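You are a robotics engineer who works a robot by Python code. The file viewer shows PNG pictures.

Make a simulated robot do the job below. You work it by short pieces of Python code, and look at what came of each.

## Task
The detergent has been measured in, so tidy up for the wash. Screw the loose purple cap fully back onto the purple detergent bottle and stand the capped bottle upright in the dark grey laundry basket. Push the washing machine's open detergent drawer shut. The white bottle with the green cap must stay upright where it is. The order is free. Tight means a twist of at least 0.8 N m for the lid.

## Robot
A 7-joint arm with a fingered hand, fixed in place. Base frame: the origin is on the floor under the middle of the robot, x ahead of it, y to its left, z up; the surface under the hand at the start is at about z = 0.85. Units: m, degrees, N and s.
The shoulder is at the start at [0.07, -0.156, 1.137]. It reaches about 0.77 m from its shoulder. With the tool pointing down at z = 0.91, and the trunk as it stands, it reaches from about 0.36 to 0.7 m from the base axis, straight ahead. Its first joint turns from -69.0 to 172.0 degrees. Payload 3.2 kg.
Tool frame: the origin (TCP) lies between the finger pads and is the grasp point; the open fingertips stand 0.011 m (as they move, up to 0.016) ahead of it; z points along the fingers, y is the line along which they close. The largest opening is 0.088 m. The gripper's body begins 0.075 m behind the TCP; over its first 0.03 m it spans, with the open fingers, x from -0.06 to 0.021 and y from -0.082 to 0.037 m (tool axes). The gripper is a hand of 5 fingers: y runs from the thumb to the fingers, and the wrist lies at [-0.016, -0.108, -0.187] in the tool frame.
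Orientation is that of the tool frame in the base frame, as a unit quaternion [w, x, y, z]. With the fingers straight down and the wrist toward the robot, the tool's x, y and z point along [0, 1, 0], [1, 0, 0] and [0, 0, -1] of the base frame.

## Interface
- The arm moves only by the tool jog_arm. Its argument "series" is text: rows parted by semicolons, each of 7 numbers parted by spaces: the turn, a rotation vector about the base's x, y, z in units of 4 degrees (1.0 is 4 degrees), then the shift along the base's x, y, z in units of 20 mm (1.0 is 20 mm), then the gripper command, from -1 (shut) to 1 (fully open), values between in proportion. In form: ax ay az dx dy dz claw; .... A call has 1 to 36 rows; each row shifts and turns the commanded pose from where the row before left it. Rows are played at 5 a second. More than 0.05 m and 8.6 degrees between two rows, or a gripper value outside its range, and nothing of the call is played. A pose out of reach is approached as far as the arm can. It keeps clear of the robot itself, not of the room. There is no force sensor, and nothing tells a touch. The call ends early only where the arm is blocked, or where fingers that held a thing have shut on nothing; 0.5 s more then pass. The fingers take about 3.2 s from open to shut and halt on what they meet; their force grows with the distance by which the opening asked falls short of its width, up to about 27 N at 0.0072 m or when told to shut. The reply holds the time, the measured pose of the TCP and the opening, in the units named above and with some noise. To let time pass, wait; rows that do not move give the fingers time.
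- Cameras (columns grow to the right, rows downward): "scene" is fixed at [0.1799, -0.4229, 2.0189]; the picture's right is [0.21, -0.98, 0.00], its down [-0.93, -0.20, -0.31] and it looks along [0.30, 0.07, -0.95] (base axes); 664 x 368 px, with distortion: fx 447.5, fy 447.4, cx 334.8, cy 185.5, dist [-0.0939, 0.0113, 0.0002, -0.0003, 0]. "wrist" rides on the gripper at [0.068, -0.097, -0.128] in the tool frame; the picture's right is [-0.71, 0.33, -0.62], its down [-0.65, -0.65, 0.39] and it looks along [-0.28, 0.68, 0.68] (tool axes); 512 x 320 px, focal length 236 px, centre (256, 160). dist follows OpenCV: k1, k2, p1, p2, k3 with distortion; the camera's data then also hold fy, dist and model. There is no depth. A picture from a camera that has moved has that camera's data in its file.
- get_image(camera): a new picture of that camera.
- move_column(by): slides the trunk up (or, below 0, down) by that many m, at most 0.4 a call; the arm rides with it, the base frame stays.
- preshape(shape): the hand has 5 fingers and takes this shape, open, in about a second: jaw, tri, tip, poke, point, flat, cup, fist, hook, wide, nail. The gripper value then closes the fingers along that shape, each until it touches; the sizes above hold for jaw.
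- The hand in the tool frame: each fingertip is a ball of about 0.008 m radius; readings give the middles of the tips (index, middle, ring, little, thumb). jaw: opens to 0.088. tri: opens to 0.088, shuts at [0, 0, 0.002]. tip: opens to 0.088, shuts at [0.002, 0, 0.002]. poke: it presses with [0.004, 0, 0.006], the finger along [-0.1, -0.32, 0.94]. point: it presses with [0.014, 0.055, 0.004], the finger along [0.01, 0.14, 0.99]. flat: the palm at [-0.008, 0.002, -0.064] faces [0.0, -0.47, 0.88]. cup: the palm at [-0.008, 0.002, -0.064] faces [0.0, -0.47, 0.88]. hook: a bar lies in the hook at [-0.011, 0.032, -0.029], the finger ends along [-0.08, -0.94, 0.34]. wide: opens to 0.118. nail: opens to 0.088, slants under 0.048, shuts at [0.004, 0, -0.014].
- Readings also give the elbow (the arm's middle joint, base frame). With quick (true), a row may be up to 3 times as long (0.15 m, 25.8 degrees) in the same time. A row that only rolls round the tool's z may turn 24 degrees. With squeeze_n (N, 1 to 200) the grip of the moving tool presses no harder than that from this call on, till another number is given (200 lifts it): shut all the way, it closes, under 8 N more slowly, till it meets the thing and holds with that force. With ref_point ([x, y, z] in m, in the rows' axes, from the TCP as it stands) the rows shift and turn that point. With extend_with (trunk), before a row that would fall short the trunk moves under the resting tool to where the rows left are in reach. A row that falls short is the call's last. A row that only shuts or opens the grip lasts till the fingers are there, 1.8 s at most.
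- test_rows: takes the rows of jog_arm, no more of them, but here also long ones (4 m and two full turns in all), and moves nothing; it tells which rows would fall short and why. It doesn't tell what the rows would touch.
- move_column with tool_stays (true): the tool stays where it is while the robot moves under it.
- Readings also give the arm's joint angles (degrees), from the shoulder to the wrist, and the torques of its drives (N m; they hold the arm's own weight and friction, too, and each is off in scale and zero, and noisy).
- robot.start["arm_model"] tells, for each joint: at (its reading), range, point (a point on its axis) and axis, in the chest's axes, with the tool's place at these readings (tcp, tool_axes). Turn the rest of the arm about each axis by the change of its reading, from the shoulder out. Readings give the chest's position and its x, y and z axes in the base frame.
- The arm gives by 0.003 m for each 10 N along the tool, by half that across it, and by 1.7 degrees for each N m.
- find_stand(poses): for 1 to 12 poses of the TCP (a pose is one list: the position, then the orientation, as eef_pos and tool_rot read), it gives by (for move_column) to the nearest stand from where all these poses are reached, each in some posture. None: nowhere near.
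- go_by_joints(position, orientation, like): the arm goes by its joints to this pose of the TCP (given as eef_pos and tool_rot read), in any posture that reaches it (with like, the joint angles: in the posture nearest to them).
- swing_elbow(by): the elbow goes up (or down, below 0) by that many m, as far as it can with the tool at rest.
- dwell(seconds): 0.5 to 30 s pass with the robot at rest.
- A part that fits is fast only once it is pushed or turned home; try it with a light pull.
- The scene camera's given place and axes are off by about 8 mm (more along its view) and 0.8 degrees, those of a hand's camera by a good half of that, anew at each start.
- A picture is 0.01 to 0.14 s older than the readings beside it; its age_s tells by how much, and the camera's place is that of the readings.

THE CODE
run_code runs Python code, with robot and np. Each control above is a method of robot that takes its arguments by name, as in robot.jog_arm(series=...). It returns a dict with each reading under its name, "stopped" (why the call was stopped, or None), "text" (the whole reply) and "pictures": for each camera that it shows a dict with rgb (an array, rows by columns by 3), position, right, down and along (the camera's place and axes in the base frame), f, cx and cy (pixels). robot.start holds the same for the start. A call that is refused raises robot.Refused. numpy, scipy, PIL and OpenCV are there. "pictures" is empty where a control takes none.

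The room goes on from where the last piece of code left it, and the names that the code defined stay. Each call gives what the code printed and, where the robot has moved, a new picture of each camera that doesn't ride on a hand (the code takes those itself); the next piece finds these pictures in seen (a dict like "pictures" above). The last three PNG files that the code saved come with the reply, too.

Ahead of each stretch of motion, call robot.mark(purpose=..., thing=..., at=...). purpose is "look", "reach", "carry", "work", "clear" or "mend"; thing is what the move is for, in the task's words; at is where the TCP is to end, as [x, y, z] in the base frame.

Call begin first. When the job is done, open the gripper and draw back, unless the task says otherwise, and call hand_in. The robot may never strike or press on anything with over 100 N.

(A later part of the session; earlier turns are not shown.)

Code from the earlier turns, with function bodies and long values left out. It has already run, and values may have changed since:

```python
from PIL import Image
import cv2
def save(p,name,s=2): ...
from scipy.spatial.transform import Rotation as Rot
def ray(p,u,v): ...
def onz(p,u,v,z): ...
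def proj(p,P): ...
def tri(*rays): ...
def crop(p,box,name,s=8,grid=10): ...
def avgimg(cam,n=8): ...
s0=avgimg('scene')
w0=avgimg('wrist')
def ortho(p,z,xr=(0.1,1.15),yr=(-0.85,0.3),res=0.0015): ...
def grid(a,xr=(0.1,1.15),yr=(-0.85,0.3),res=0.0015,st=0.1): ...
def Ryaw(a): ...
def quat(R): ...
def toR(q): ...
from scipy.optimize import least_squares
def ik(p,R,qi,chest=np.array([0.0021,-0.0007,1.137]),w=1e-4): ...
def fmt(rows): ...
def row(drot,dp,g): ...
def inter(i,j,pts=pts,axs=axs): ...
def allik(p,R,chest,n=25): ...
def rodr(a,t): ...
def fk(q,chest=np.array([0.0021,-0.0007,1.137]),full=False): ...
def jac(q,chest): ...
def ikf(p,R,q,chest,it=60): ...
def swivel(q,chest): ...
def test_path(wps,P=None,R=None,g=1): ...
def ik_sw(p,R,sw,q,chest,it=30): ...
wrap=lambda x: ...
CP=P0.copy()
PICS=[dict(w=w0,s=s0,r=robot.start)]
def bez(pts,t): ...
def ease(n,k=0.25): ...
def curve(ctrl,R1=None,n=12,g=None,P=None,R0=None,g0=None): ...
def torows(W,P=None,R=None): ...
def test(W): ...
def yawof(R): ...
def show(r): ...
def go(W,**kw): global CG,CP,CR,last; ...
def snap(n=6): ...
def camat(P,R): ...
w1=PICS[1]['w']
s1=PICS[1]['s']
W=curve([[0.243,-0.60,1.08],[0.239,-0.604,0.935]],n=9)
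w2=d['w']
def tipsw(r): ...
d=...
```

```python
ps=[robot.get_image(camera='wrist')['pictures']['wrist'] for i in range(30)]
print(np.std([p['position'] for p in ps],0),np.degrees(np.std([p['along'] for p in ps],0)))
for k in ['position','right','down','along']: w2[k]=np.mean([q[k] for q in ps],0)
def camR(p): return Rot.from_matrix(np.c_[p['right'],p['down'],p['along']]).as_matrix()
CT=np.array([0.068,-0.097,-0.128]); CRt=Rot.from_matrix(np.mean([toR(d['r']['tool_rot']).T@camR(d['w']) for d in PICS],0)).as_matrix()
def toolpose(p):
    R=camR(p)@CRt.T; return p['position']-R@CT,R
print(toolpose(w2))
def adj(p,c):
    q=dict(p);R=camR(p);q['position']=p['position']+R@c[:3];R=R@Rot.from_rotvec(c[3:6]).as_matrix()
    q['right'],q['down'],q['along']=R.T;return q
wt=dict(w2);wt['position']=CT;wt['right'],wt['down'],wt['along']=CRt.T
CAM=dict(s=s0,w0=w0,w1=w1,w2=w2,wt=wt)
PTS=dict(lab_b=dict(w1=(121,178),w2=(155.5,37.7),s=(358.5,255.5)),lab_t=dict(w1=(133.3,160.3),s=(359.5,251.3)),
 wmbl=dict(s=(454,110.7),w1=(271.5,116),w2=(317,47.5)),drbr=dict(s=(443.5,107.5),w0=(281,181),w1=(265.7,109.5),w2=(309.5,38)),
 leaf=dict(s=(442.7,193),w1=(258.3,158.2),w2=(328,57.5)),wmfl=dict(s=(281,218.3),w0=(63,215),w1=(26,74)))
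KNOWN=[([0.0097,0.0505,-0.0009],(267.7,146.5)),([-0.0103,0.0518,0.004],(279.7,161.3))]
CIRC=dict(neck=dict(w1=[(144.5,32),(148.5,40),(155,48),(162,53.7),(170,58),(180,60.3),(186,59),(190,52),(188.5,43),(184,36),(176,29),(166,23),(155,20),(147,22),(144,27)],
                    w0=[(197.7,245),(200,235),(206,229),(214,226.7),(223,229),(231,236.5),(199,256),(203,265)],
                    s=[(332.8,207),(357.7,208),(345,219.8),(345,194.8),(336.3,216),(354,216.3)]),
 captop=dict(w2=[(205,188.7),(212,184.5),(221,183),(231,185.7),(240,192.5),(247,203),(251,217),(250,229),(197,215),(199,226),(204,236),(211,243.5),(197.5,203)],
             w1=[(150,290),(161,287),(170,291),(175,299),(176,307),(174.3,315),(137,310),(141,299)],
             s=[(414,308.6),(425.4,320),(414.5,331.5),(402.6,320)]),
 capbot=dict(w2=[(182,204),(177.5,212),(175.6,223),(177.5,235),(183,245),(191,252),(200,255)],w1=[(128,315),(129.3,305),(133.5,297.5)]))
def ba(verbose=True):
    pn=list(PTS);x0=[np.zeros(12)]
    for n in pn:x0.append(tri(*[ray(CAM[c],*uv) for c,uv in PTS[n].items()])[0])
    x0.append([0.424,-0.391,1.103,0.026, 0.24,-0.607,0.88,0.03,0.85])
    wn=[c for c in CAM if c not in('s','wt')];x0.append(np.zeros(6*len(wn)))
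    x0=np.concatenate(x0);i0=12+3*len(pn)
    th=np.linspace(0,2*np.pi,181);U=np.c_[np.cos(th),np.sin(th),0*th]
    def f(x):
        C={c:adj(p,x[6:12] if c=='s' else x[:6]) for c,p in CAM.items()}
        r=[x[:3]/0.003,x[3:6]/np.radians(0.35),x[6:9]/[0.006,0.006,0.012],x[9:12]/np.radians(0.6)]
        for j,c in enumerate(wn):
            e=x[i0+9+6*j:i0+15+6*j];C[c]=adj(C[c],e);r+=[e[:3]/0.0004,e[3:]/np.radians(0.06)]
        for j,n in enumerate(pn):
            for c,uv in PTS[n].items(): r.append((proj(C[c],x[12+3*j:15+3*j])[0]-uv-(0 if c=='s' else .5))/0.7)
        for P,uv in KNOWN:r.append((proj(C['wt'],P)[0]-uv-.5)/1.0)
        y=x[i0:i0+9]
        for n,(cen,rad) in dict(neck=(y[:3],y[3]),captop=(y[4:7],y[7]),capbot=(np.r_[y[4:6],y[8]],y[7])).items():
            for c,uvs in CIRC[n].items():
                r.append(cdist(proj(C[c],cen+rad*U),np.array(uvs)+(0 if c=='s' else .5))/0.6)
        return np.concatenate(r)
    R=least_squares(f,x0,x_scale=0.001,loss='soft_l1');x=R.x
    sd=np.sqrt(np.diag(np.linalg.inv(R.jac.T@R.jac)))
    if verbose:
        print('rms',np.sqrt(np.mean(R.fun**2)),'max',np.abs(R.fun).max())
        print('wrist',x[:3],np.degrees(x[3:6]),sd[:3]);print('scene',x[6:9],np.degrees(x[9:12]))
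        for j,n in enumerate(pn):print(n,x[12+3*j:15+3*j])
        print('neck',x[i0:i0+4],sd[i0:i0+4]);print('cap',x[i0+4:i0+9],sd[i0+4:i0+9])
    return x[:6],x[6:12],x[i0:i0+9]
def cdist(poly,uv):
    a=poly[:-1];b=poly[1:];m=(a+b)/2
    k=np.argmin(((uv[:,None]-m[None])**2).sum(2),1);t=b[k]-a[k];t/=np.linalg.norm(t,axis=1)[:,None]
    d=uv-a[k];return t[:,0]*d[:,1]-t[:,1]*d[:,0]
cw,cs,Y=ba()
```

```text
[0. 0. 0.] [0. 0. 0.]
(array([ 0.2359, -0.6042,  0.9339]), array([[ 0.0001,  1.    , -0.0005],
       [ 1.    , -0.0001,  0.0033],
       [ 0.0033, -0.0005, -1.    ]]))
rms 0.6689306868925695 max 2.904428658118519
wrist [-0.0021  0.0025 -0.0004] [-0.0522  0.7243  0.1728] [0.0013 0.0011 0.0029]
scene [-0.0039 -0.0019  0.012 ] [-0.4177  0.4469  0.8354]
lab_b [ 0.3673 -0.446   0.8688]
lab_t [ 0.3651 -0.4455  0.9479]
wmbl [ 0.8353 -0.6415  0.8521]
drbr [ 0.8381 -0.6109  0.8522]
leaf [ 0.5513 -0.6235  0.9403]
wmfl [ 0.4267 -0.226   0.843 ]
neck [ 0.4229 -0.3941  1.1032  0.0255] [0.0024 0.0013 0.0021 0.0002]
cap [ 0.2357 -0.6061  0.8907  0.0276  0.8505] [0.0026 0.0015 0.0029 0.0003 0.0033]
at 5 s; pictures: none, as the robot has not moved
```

```python
W=curve([[0.2385,-0.6015,0.90],[0.2385,-0.6012,0.872]],n=5,g=0.8)
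W+=[(W[-1][0],W[-1][1],-1)]
r=go(W)
d=snap(3);w3=d['w'];print(toolpose(w3));crop(w3,(165,115,335,300),'a.png',6,5)
```

```text
stopped None t 8.6 pos [0.2383, -0.6012, 0.8725] dpos mm [-0.2  0.   0.5] drot [0.16 0.   0.  ] yaw 0.0 open 0.0418
  q [144.9, 52.5, -72.8, 76.2, -110.0, 62.9, 57.8] tau [3.6, -6.32, -2.49, -3.34, 0.42, 0.33, 0.03] chest [-0.0006, -0.0031, 1.1376] elbow [0.1531, -0.3692, 1.2386]
  tips [[0.0089, 0.0285, 0.0027], [-0.0109, 0.0331, 0.0031], [-0.0274, 0.0289, -0.001], [-0.0442, 0.0279, -0.0125], [-0.0013, -0.0329, 0.0028]]
(array([ 0.2386, -0.6004,  0.8724]), array([[ 0.0004,  1.    , -0.0007],
       [ 1.    , -0.0004,  0.0006],
       [ 0.0006, -0.0007, -1.    ]]))
at 9 s; pictures: scene, a.png
```

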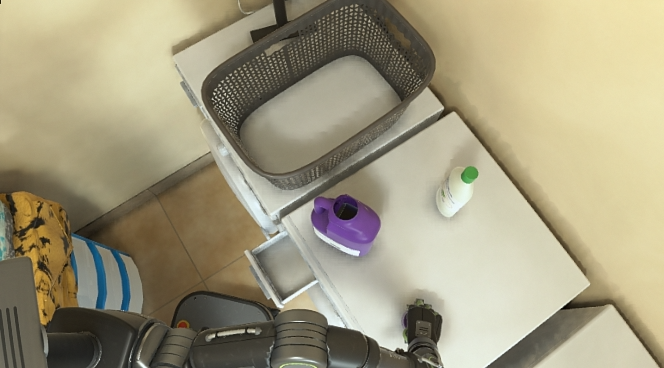

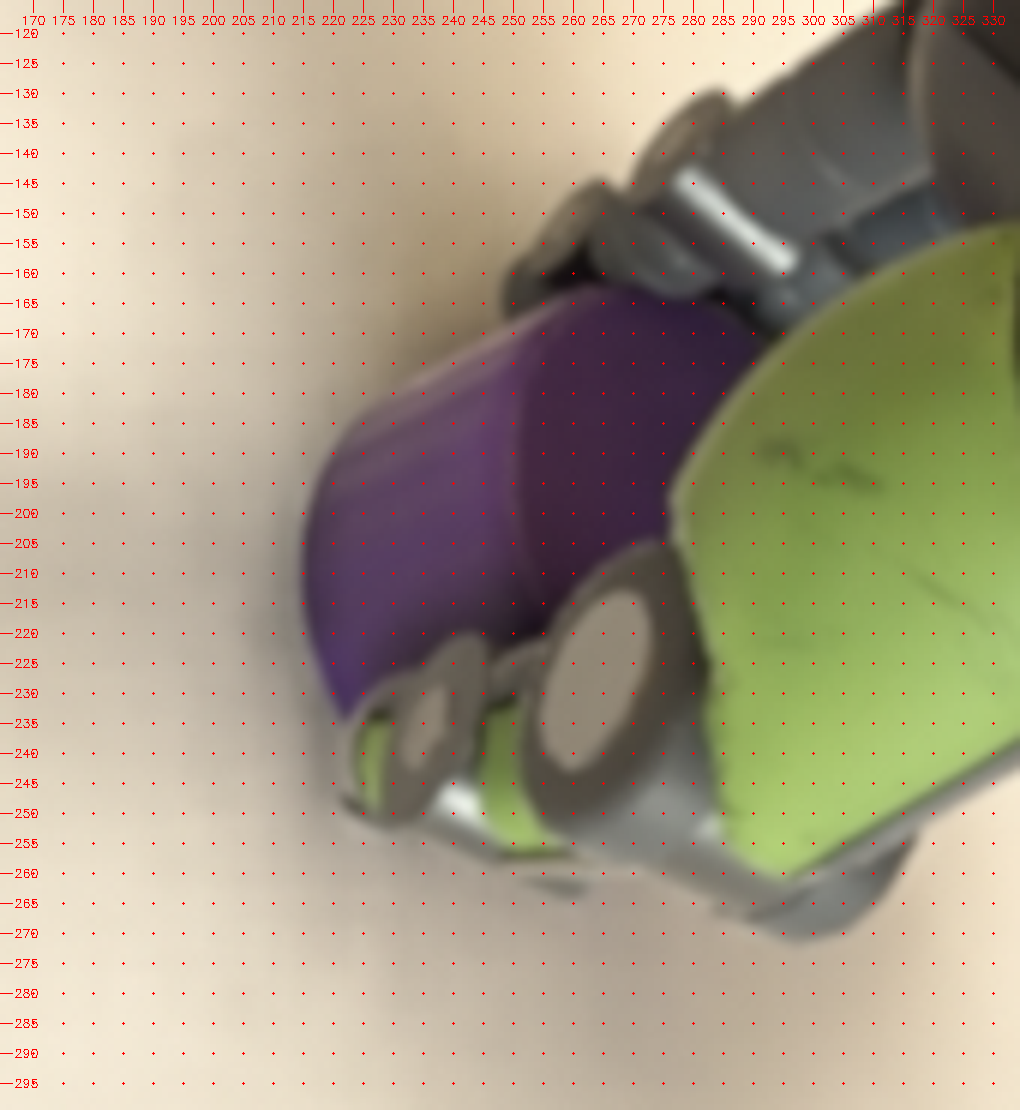

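```python
th=np.linspace(0,2*np.pi,181);U=np.c_[np.cos(th),np.sin(th),0*th]
def overlay(p,pc,box,name,circles,s=6,half=0.5):
    x0,y0,x1,y1=box
    a=np.array(Image.fromarray(p['rgb'][y0:y1,x0:x1]).resize(((x1-x0)*s,(y1-y0)*s),Image.BICUBIC))
    for P,col in circles:
        uv=(proj(pc,P)-half-[x0,y0]+.5)*s
        for u,v in uv[::3]: cv2.circle(a,(int(u),int(v)),1,col,-1)
    Image.fromarray(a).save(name)
def fitcap(top,bot,rad=0.0276,h=0.040,c=None):
    C=adj(wt,cw if c is None else c)
    def f(x):
        return np.r_[cdist(proj(C,x[:3]+[0,0,-h]+rad*U),np.array(top)+.5),cdist(proj(C,x[:3]+rad*U),np.array(bot)+.5)]
    R=least_squares(f,[-0.008,0,0.022],x_scale=0.001);return R.x,R.fun
top=[(257,165),(263,162),(283,164.5),(290,168),(251,180),(250,195),(252.5,210)];bot=[(224,184),(218,193),(215,205),(215.5,217),(218.5,227),(222,234)]
x,e=fitcap(top,bot);print(x,e)
overlay(w3,adj(wt,cw),(190,130,330,270),'a.png',[(x+0.0276*U,(0,255,0)),(x+[0,0,-0.04]+0.0276*U,(255,255,0))])
CAPT=np.array([-0.0085,0,0.022]);NECK=Y[:3].copy()
def tcp_for(capbot,R): return np.array(capbot)-R@CAPT
D=np.array([0,0,-0.075])
for a0 in (85,95,100):
    Rn=Ryaw(a0);T=tcp_for(NECK+[0,0,0.025],Rn)+D
    W=curve([[0.25,-0.59,1.16-0.075],T+[-0.05,-0.06,0.04],T],Rn,n=16)
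    W+=[(tcp_for(NECK,Ryaw(a))+D,Ryaw(a),-1) for a in range(a0,-90,-10)]
    print(a0,test(W))
```

```text
[-0.0063 -0.0036  0.0178] [-0.5246  0.4069  0.675  -0.5894  0.873   0.3057 -0.867  -0.7461 -0.1423
  0.1105  0.0978  0.1537  0.0393]
85 would fall short: row 30, 31, 32, 33, 34 (row 30: the arm would meet the robot's body; short by 0.001 m and 10.0 degrees; another posture of the arm reaches the last pose; with extend_with the robot looks for a place from which the rows are in reach)
95 would fall short: row 31, 32, 33, 34, 35 (row 31: the arm would meet the robot's body; short by 0.001 m and 10.0 degrees; another posture of the arm reaches the last pose; with extend_with the robot looks for a place from which the rows are in reach)
100 would fall short: row 31, 33, 34, 35 (row 31: the arm would meet the robot's body; short by 0.001 m and 5.0 degrees; another posture of the arm reaches the last pose; with extend_with the robot looks for a place from which the rows are in reach)
at 9 s; pictures: scene, a.png
```

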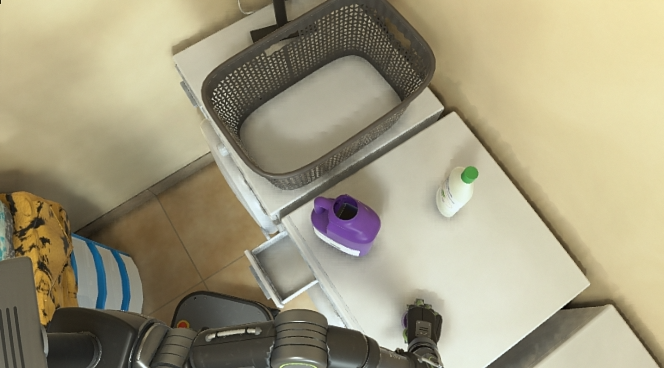

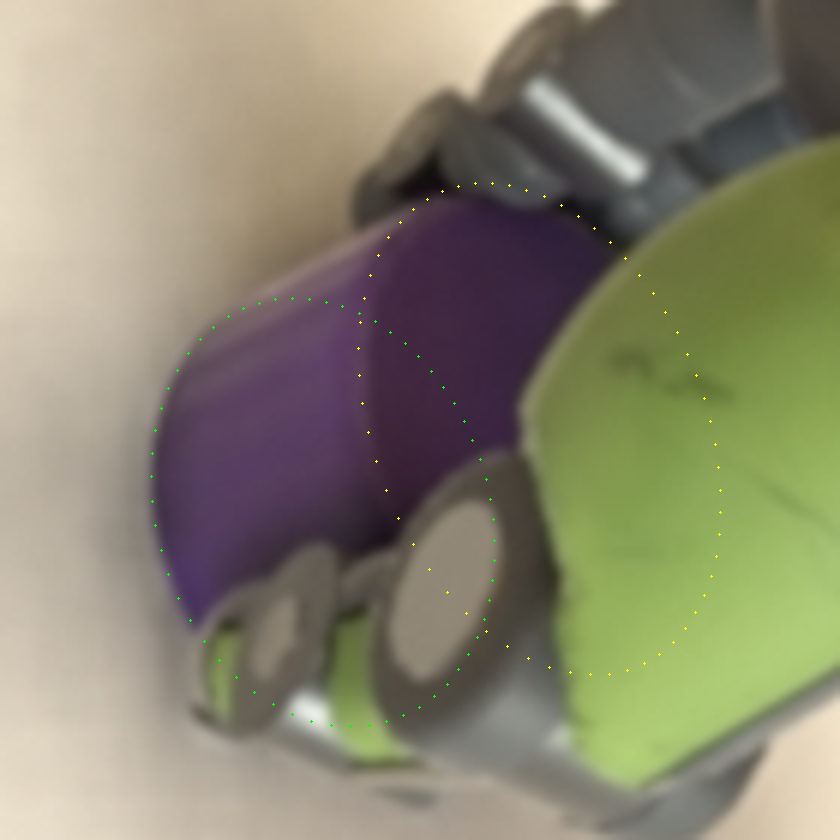

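```python
Rn=Ryaw(92)
robot.mark(purpose='carry',thing='purple cap',at=[float(v) for v in tcp_for(NECK,Rn)])
r=robot.move_column(by=0.075);CP=CP+[0,0,0.075];last=r;show(r)
T=tcp_for(NECK+[0,0,0.022],Rn)
W=curve([[0.25,-0.59,1.16],T+[-0.05,-0.06,0.05],T],Rn,n=16)
t=test(W);print(t)
if t.startswith('every') and r['opening']>0.035:
    r=go(W)
    d=snap(6);w4=d['w'];print(toolpose(w4));save(w4,'w.png',3);crop(w4,(140,130,320,290),'a.png',7,5)
```

```text
stopped None t 10.0 pos [0.238, -0.6023, 0.9471] dpos mm [-0.5 -1.1  0.1] drot [0.16 0.   0.16] yaw 0.2 open 0.0414
  q [146.5, 52.8, -72.9, 76.4, -111.3, 62.1, 58.0] tau [4.68, -7.38, -2.69, -3.36, 0.63, 0.75, 0.1] chest [0.0013, -0.0038, 1.2118] elbow [0.1487, -0.3693, 1.3152]
  tips [[0.0089, 0.0285, 0.0027], [-0.0109, 0.0331, 0.0031], [-0.0279, 0.028, 0.0002], [-0.0442, 0.0279, -0.0125], [0.0007, -0.0325, 0.0026]]
every row is in reach
stopped None t 13.5 pos [0.4126, -0.3965, 1.1542] dpos mm [-1.8 -2.1  7. ] drot [-0.34 -0.46  0.06] yaw 92.1 open 0.0398
  q [135.1, 20.6, -50.0, 54.5, -135.6, 111.4, 37.7] tau [9.29, -3.44, 0.35, -1.99, 0.7, 0.48, -0.05] chest [-0.0021, -0.0026, 1.212] elbow [0.239, -0.264, 1.3597]
  tips [[0.0076, 0.026, 0.0031], [-0.0104, 0.031, 0.0026], [-0.028, 0.0255, -0.0001], [-0.0442, 0.0279, -0.0125], [0.0011, -0.0349, 0.0021]]
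(array([ 0.4139, -0.3951,  1.1518]), array([[-0.9994, -0.0334,  0.006 ],
       [-0.0334,  0.9994, -0.008 ],
       [-0.0057, -0.0082, -1.    ]]))
at 14 s; pictures: scene, w.png, a.png
```

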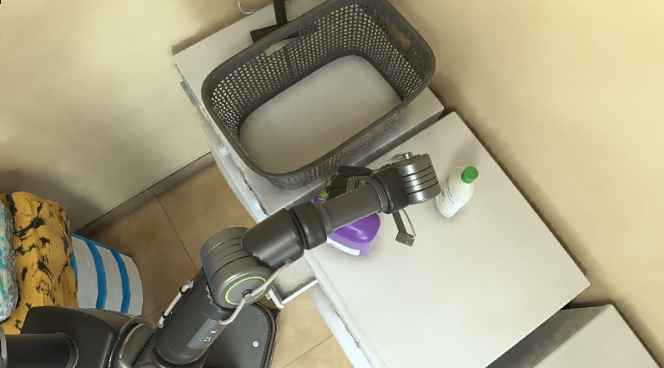

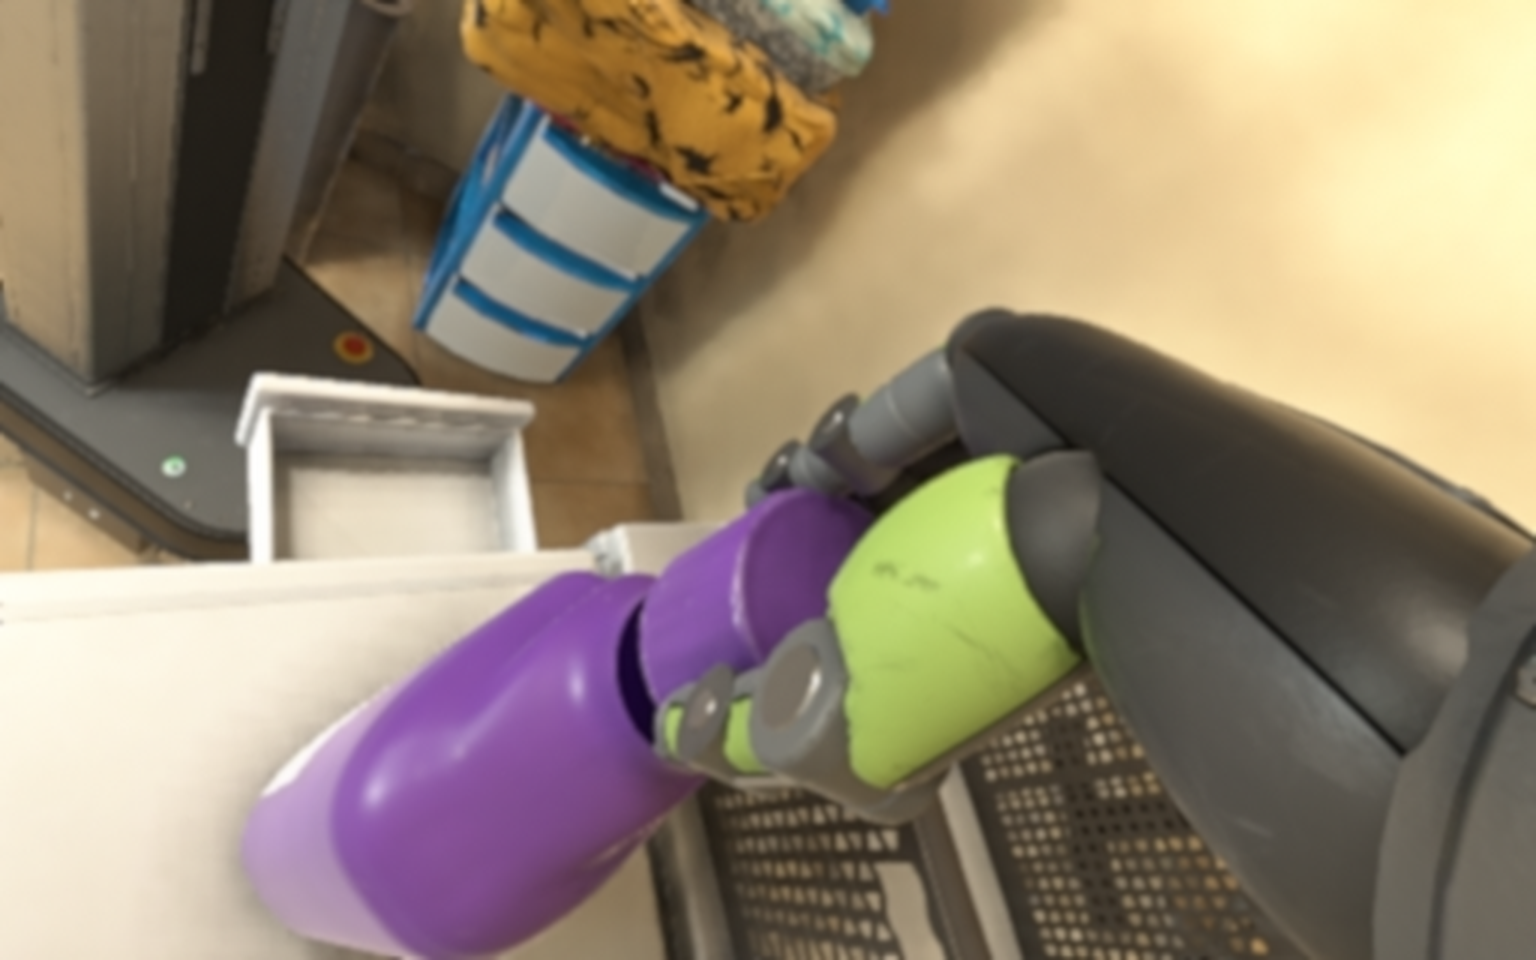

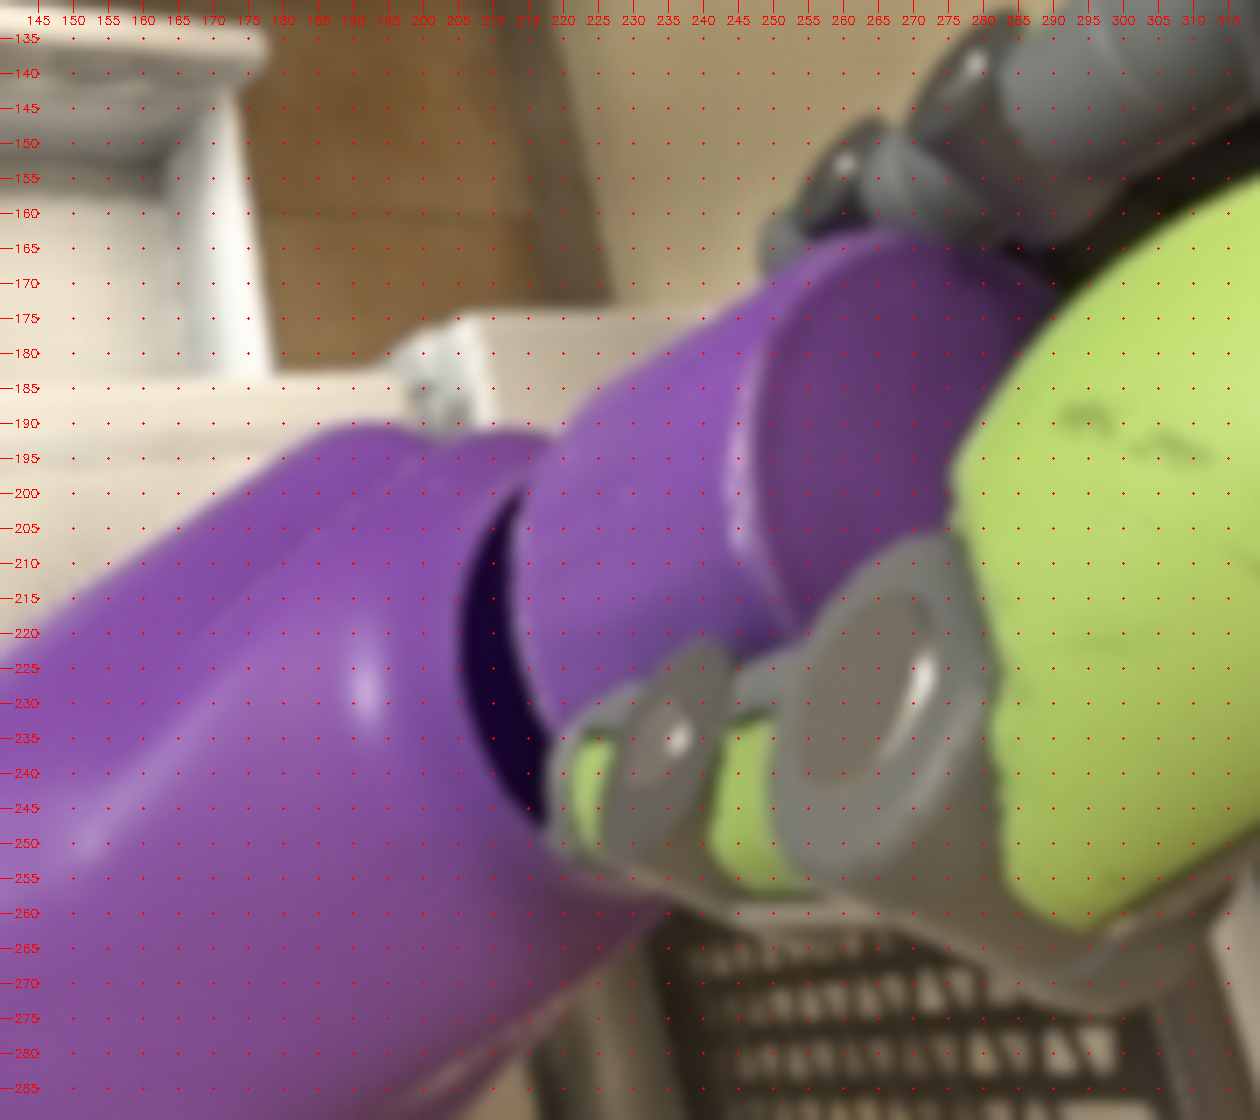

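```python
w4=avgimg('wrist',8);print(toolpose(w4),CP)
C4=adj(w4,cw);Pt,Rt=toolpose(w4)
top=[(256,165),(263,162.3),(283,166),(290,171),(247,180),(244.5,195),(246.5,209),(251,218)];bot=[(222,187.5),(216,195),(213,204),(212.4,213),(214,224),(217.5,234)]
x,e=fitcap(top,bot);print(x,e,Pt+Rt@x)
overlay(w4,C4,(170,140,320,290),'a.png',[(NECK+0.0255*U,(0,255,0)),(Pt+(x+0.0276*U)@Rt.T,(255,255,0)),(Pt+(x+[0,0,-0.04]+0.0276*U)@Rt.T,(255,255,0))],s=7)
nk=[(213,199),(208,206),(205.4,215),(205,225),(207,234),(211,242),(216,248)]
for z in (1.10,1.1032,1.11,1.12):
    R=least_squares(lambda c:cdist(proj(C4,np.r_[c,z]+0.0255*U),np.array(nk)+.5),NECK[:2],x_scale=.001);print(z,R.x,R.fun)
s4=PICS[-1]['s']
a=np.hstack([s1['rgb'][180:270,300:400],s4['rgb'][180:270,300:400]]);Image.fromarray(a).resize((1600,720),Image.BICUBIC).save('b.png')
```

```text
(array([ 0.4139, -0.3951,  1.1518]), array([[-0.9994, -0.0334,  0.006 ],
       [-0.0334,  0.9994, -0.008 ],
       [-0.0057, -0.0082, -1.    ]])) [ 0.4144 -0.3944  1.1472]
[-0.0054 -0.0056  0.0193] [-0.5398 -0.078  -1.0116 -1.5335 -0.0705 -1.3174 -1.9409 -1.0137  1.1857
  0.8718  0.8394  0.8598  0.6566  0.0328] [ 0.4196 -0.4006  1.1326]
1.1 [ 0.4274 -0.3943] [ 0.6517  0.1152 -0.4524 -0.3829 -0.1879  0.1082  0.5872]
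1.1032 [ 0.4264 -0.3958] [ 0.499   0.0961 -0.3834 -0.2941 -0.1294  0.0892  0.4469]
1.11 [ 0.4243 -0.399 ] [ 0.1884  0.0783 -0.2309 -0.1019 -0.0094  0.0368  0.1512]
1.12 [ 0.4212 -0.4037] [-0.2519  0.0616 -0.0066  0.185   0.1774 -0.0248 -0.2676]
at 14 s; pictures: a.png, b.png
```

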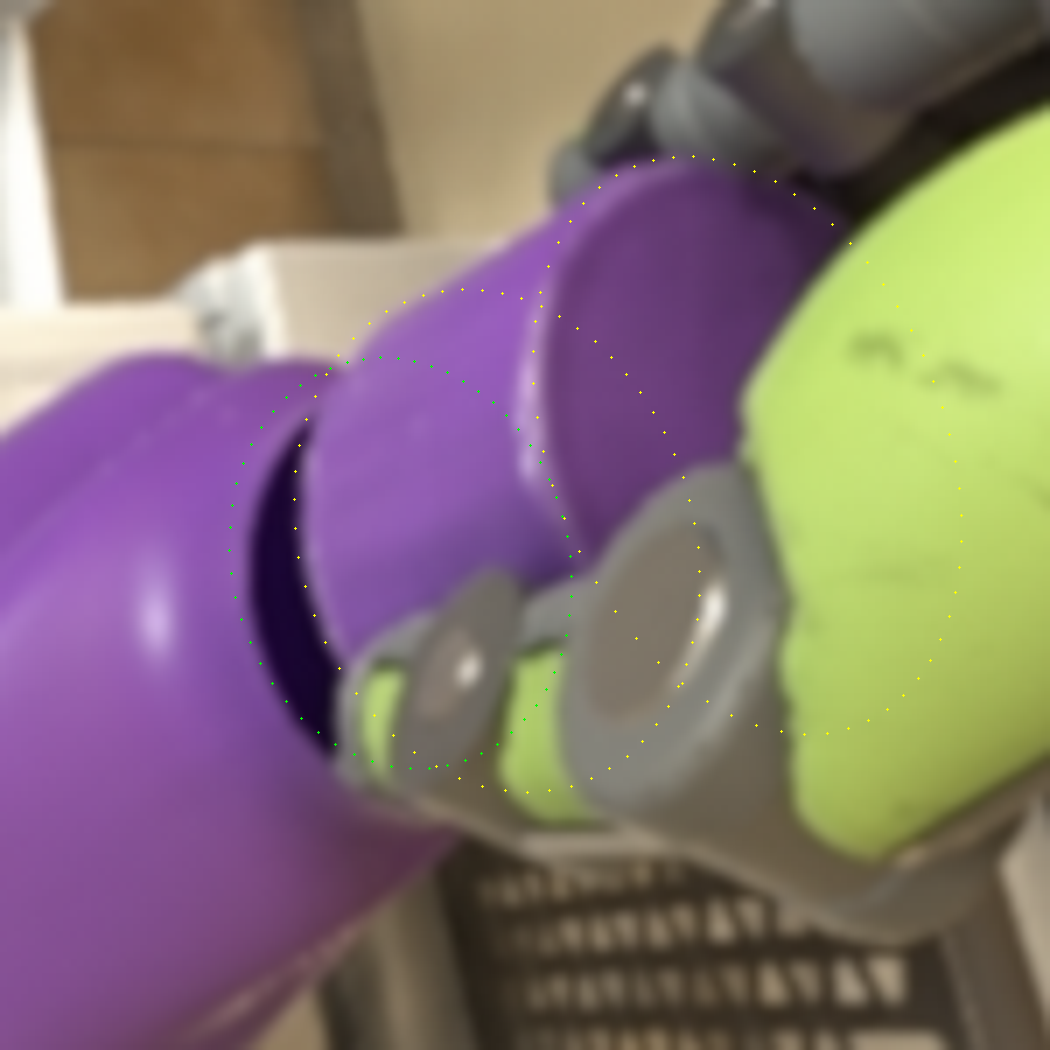

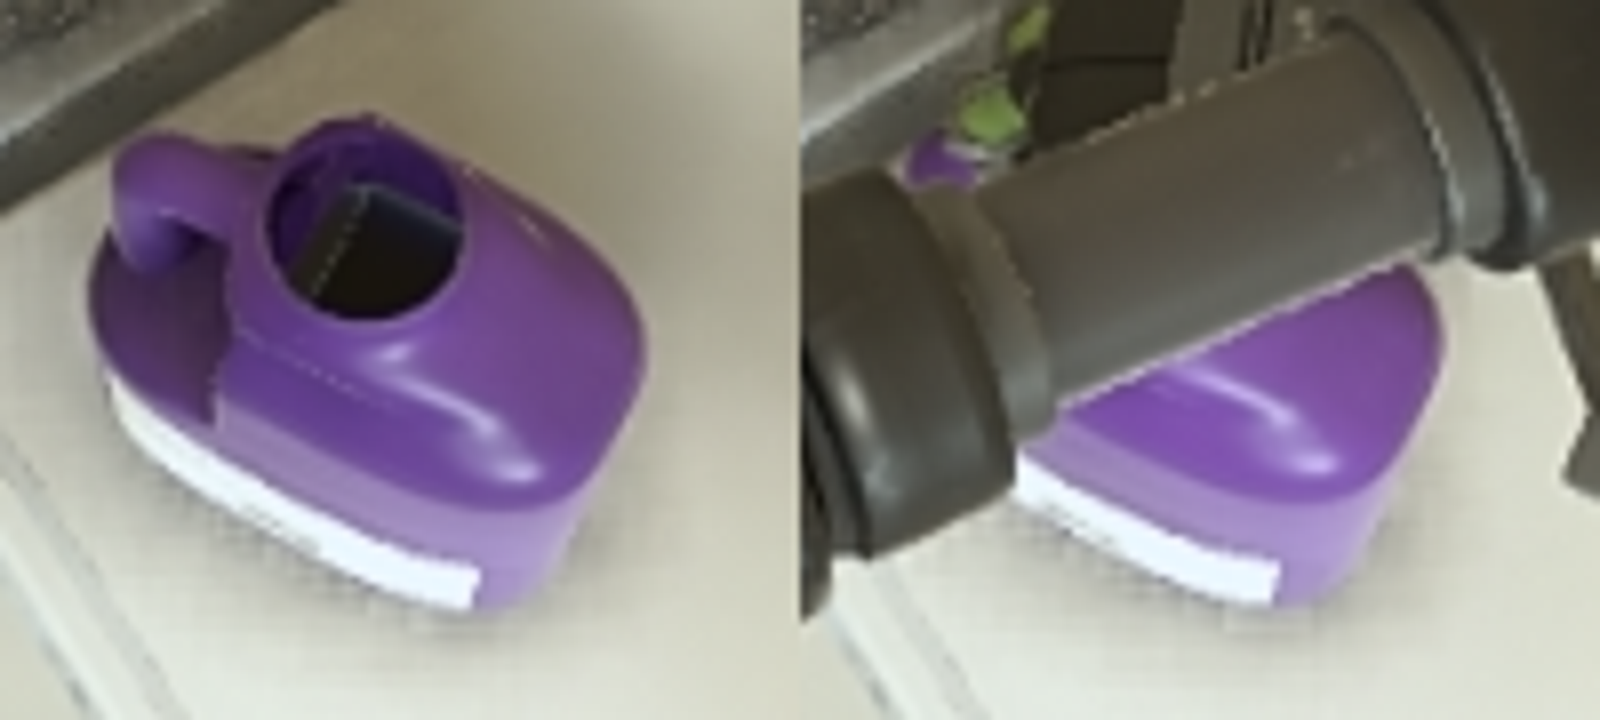

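```python
s2=PICS[2]['s']
crop(w4,(40,100,220,200),'a.png',8,5)
crop(s2,(170,200,330,335),'b.png',8,5)
```

```text
at 14 s; pictures: a.png, b.png
```

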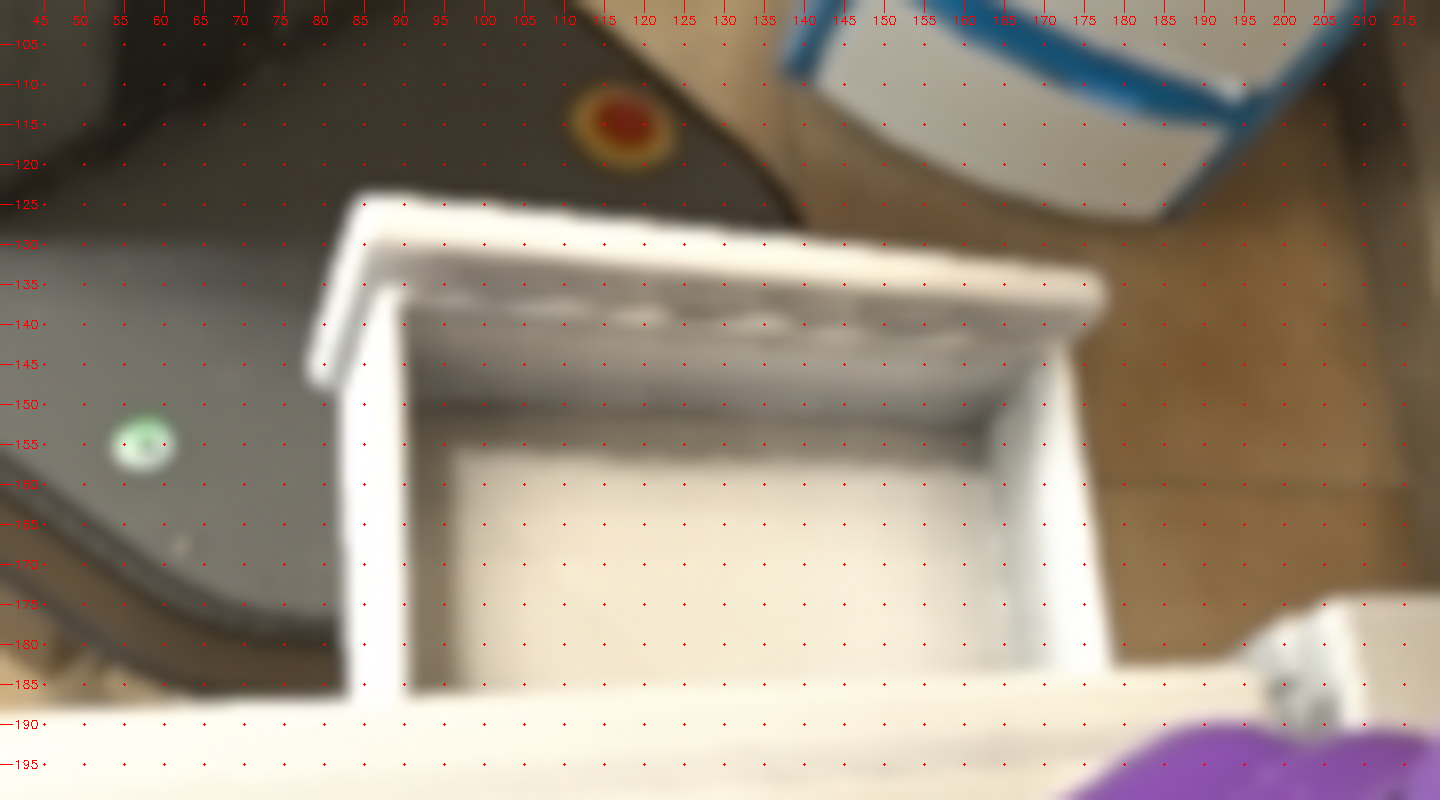

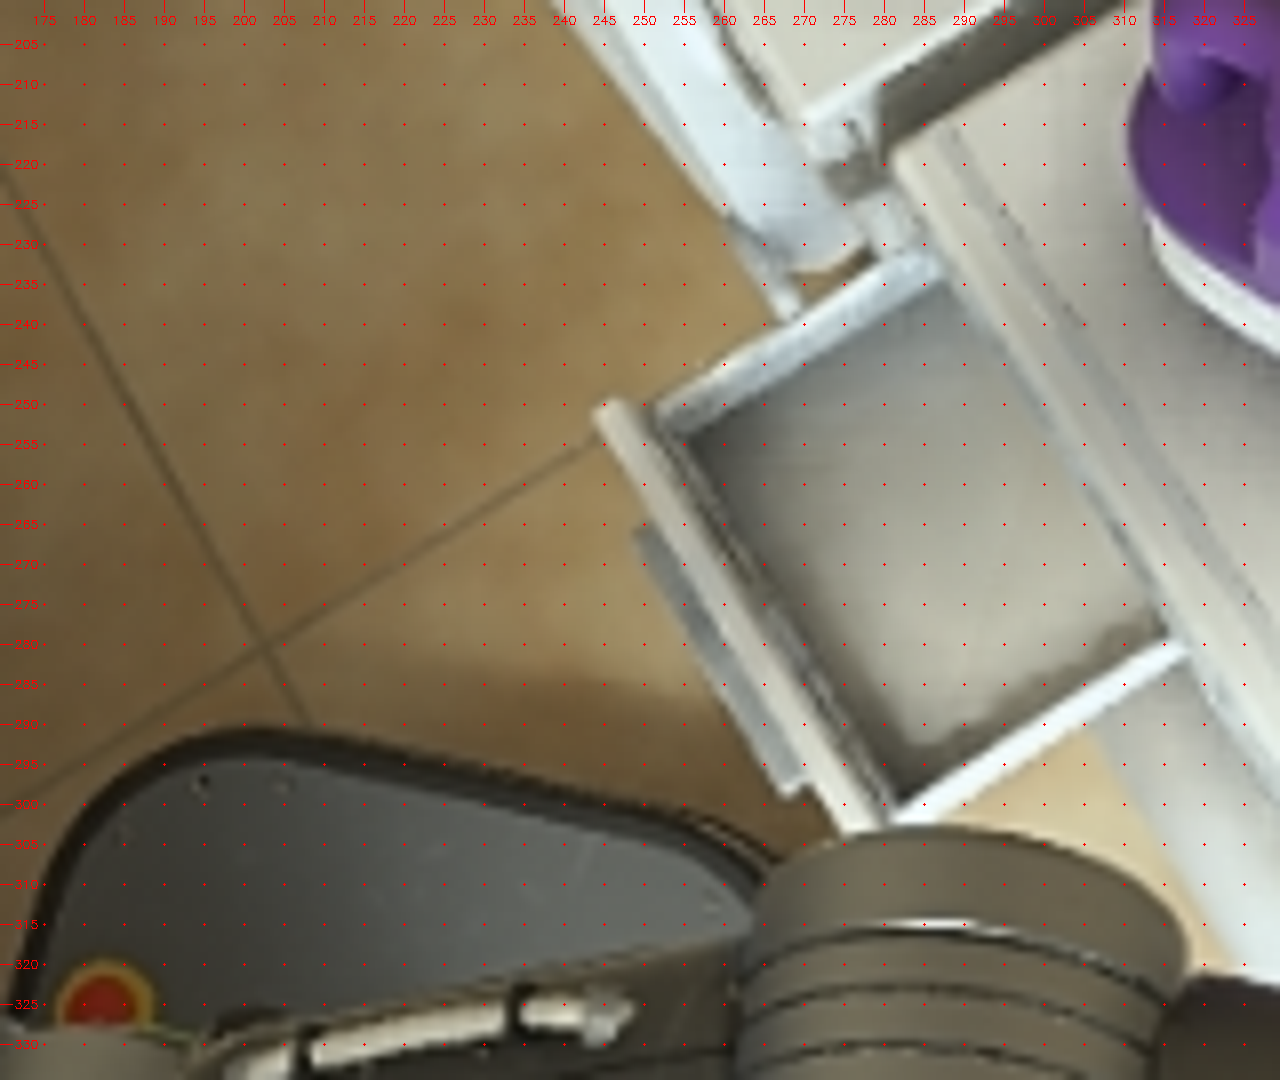

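```python
def fuse(w,r):
    # mean of the picture's pose and the reading's pose
    P,R=toolpose(w);P=(P+np.array(r['eef_pos']))/2;R=Rot.from_matrix((R+toR(r['tool_rot']))/2).as_matrix()
    q=dict(w);q['position']=P+R@CT;q['right'],q['down'],q['along']=(R@CRt).T;return q
CAM['w4']=fuse(w4,last);CAM['w0']=fuse(w0,robot.start);CAM['w1']=fuse(w1,PICS[1]['r']);CAM['w2']=fuse(w2,PICS[2]['r'])
PTS.update(led=dict(s=(255,343.5),w4=(57.4,155)),estop=dict(s=(182.6,325.2),w4=(117.5,115.3)),dr_l=dict(s=(243.3,251),w4=(177,133.5)),dr_r=dict(s=(278,308),w4=(84.3,123.7)),dr_in=dict(s=(282,300),w4=(89.7,136)),dryfr=dict(s=(270,214),w4=(206,174.5),w0=(46,201),w1=(10,57.5)))
CIRC['neck']['w4']=nk
KNOWN.append(([0.0076,0.026,0.0031],(255.8,167)))
cw,cs,Y=ba()
print(proj(adj(wt,cw),[k[0] for k in KNOWN]))
def fitcap2(top,bot,tips,c=None):
    C=adj(wt,cw);rad=Y[7];h=Y[6]-Y[8]
    def f(x):
        M=Rot.from_rotvec([x[3],x[4],0]).as_matrix()
        return np.r_[cdist(proj(C,x[:3]+([0,0,-h]+rad*U)@M.T),np.array(top)+.5)/.6,cdist(proj(C,x[:3]+rad*U@M.T),np.array(bot)+.5)/.6,(x[2]-0.022)/0.001]
    R=least_squares(f,[-0.008,0,0.022,0,0],x_scale=0.001);return R.x[:3],np.degrees(R.x[3:]),np.abs(R.fun).max()
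print('w3',fitcap2([(257,165),(263,162),(283,164.5),(290,168),(250,180),(248.5,195),(251.5,210)],[(224,184),(218,193),(215,205),(215.5,217),(218.5,227),(222,234)],None))
x4=fitcap2(top,bot,None);print('w4',x4);Pt,Rt=toolpose(CAM['w4']);print(Pt+Rt@x4[0])
def tipcen(r):
    t=np.array(r['fingertips'])[[0,1,2,4],:2];R=least_squares(lambda x:np.linalg.norm(t-x[:2],axis=1)-x[2],[0,0,.03],x_scale=.001);return R.x,R.fun
print(tipcen(last),tipcen(PICS[3]['r']))
```

```text
rms 0.6500296319167166 max 2.4228294630280485
wrist [-0.0014  0.0028  0.002 ] [0.1442 0.6035 0.1495] [0.0008 0.001  0.001 ]
scene [-0.001  -0.0041  0.012 ] [-0.3953  0.3003  0.6963]
lab_b [ 0.3703 -0.4457  0.868 ]
lab_t [ 0.368  -0.4456  0.9477]
wmbl [ 0.8387 -0.6398  0.8523]
drbr [ 0.8411 -0.6091  0.8525]
leaf [ 0.5548 -0.6231  0.9399]
wmfl [ 0.4291 -0.2259  0.8438]
led [ 0.0624 -0.1387  0.2318]
estop [0.0673 0.1477 0.2446]
dr_l [ 0.3274 -0.1422  0.8165]
dr_r [ 0.2035 -0.2674  0.8171]
dr_in [ 0.2235 -0.2733  0.8058]
dryfr [ 0.4344 -0.193   0.8432]
neck [ 0.4259 -0.3943  1.1031  0.0256] [0.0007 0.0006 0.0011 0.0002]
cap [ 0.239  -0.6072  0.8888  0.0278  0.8482] [0.0013 0.0011 0.0022 0.0003 0.0028]
[[267.8774 146.8021]
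 [280.1584 163.1632]
 [257.4588 169.68  ]]
w3 (array([-0.0077,  0.0009,  0.0217]), array([-2.1018,  0.3144]), np.float64(1.0949438544163592))
w4 (array([-0.0074, -0.0024,  0.0209]), array([-1.7638, -1.5905]), np.float64(1.1550450862214277))
[ 0.4208 -0.3981  1.1321]
(array([-0.0098, -0.0029,  0.0338]), array([-0.0001,  0.0001, -0.0001,  0.    ])) (array([-0.0095, -0.0002,  0.0338]), array([ 0.0003, -0.0005,  0.0003, -0.    ]))
at 14 s; pictures: none, as the robot has not moved
```

```python
NECK=Y[:3].copy()
T=tcp_for(NECK,Rn);T[2]=1.157
W=[(np.r_[CP[:2],1.154],Rn,-1),(T,Rn,-1),(T,Rn,-1)]
r=go(W)
d=snap(6);w5=d['w'];print(toolpose(w5),tipcen(r));C5=adj(fuse(w5,r),cw)
overlay(w5,C5,(170,140,320,290),'a.png',[(NECK+0.0256*U,(0,255,0)),(np.r_[NECK[:2],r['eef_pos'][2]-0.0215]+0.0278*U,(255,255,0)),(np.r_[NECK[:2],r['eef_pos'][2]+0.019]+0.0278*U,(255,255,0))],s=7)
```

```text
stopped None t 15.3 pos [0.4165, -0.3939, 1.1587] dpos mm [-0.9  0.7  1.7] drot [-0.11 -0.   -0.05] yaw 91.9 open 0.04
  q [135.0, 20.8, -50.0, 53.1, -135.2, 112.7, 38.9] tau [13.14, -3.54, -2.34, -3.54, 0.35, 0.79, 0.03] chest [0.0008, -0.0031, 1.2119] elbow [0.2418, -0.264, 1.3581]
  tips [[0.0097, 0.0282, 0.0023], [-0.0102, 0.032, 0.0043], [-0.0268, 0.0276, 0.0003], [-0.0442, 0.0279, -0.0125], [0.0004, -0.0339, 0.0018]]
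(array([ 0.4167, -0.3929,  1.1577]), array([[-0.9994, -0.0345, -0.0002],
       [-0.0345,  0.9994, -0.002 ],
       [ 0.0002, -0.002 , -1.    ]])) (array([-0.008 , -0.0011,  0.0339]), array([ 0.0004, -0.0007,  0.0004, -0.0001]))
at 15 s; pictures: scene, a.png
```

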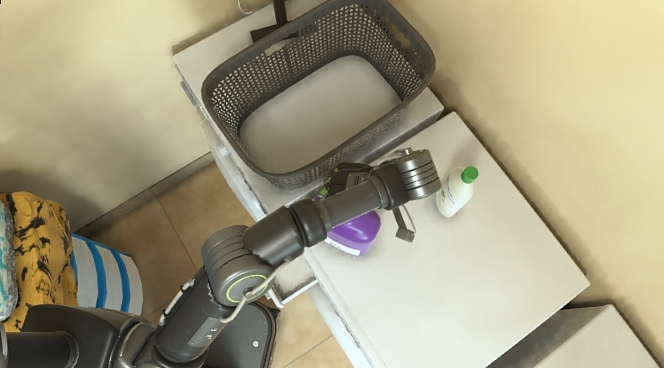

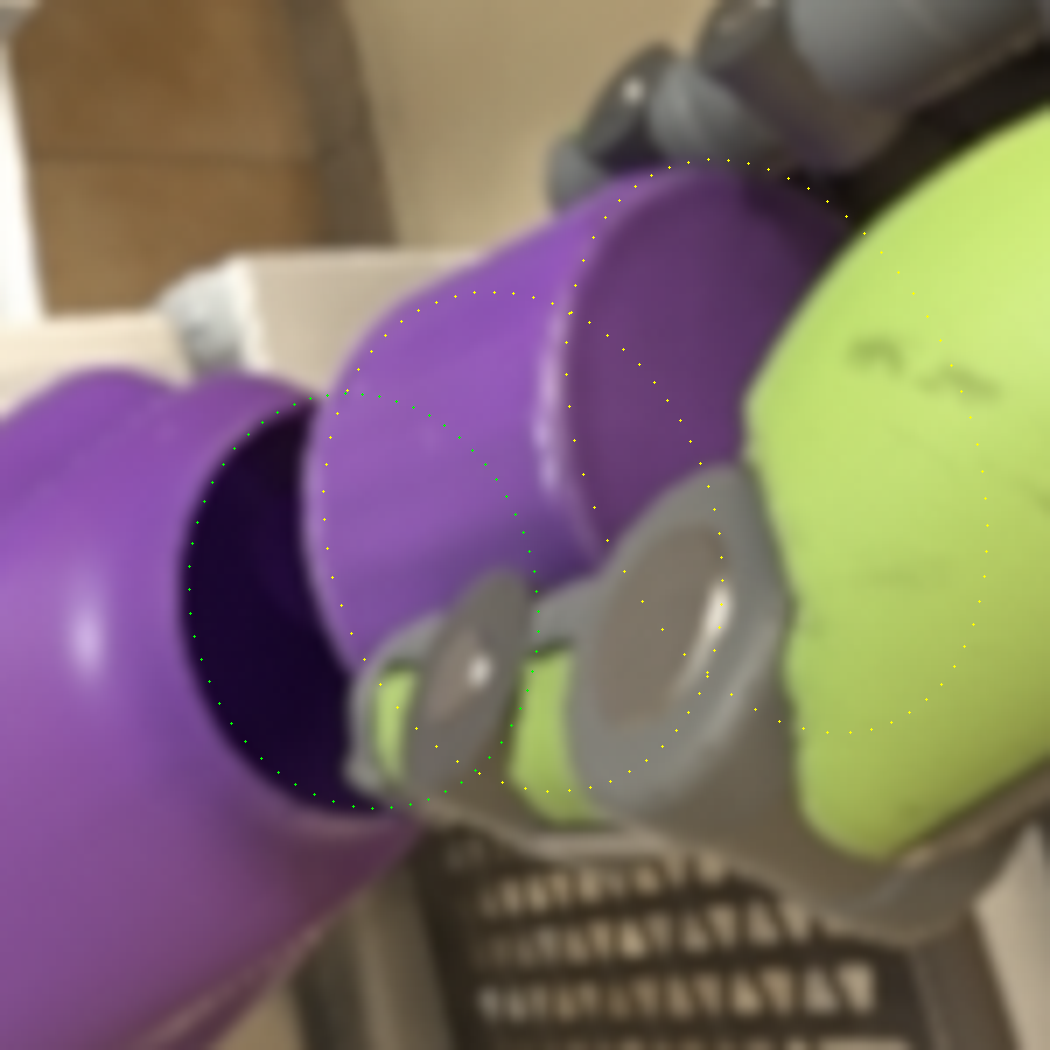

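```python
CAPT=np.array([-0.0078,-0.0008,0.022])
T=tcp_for(NECK,Rn)+[0.0005,-0.0007,0];T[2]=1.144
W=[(np.r_[T[:2],z],Rn,-1) for z in (1.155,1.152,1.148,1.144)]
r=go(W)
d=snap(3);w6=d['w'];print(toolpose(w6)[0],tipcen(r))
def viewcap(d,name='a.png',zb=None):
    r=d['r'];w=fuse(d['w'],r);C=adj(w,cw);z=toolpose(w)[0][2]-0.0215 if zb is None else zb
    overlay(w,C,(170,130,320,290),name,[(NECK+0.0256*U,(0,255,0)),(np.r_[NECK[:2],z]+0.0278*U,(255,255,0)),(np.r_[NECK[:2],z+0.0405]+0.0278*U,(255,255,0))],s=6)
viewcap(d)
```

```text
stopped None t 16.4 pos [0.415, -0.3925, 1.1533] dpos mm [-3.6  2.   9.3] drot [-0.91 -0.59  0.06] yaw 92.1 open 0.0406
  q [134.6, 20.3, -50.0, 54.3, -135.0, 111.1, 37.8] tau [6.34, -1.8, -0.87, -0.87, 0.07, -0.56, -0.02] chest [-0.0016, -0.0003, 1.2123] elbow [0.2403, -0.2608, 1.359]
  tips [[0.0097, 0.0282, 0.0023], [-0.0111, 0.0325, 0.0028], [-0.0281, 0.027, 0.0001], [-0.0442, 0.0279, -0.0125], [0.0011, -0.0341, 0.0025]]
[ 0.4161 -0.3928  1.1514] (array([-0.0083, -0.0012,  0.0342]), array([ 0.0002, -0.0004,  0.0002, -0.    ]))
at 16 s; pictures: scene, a.png
```

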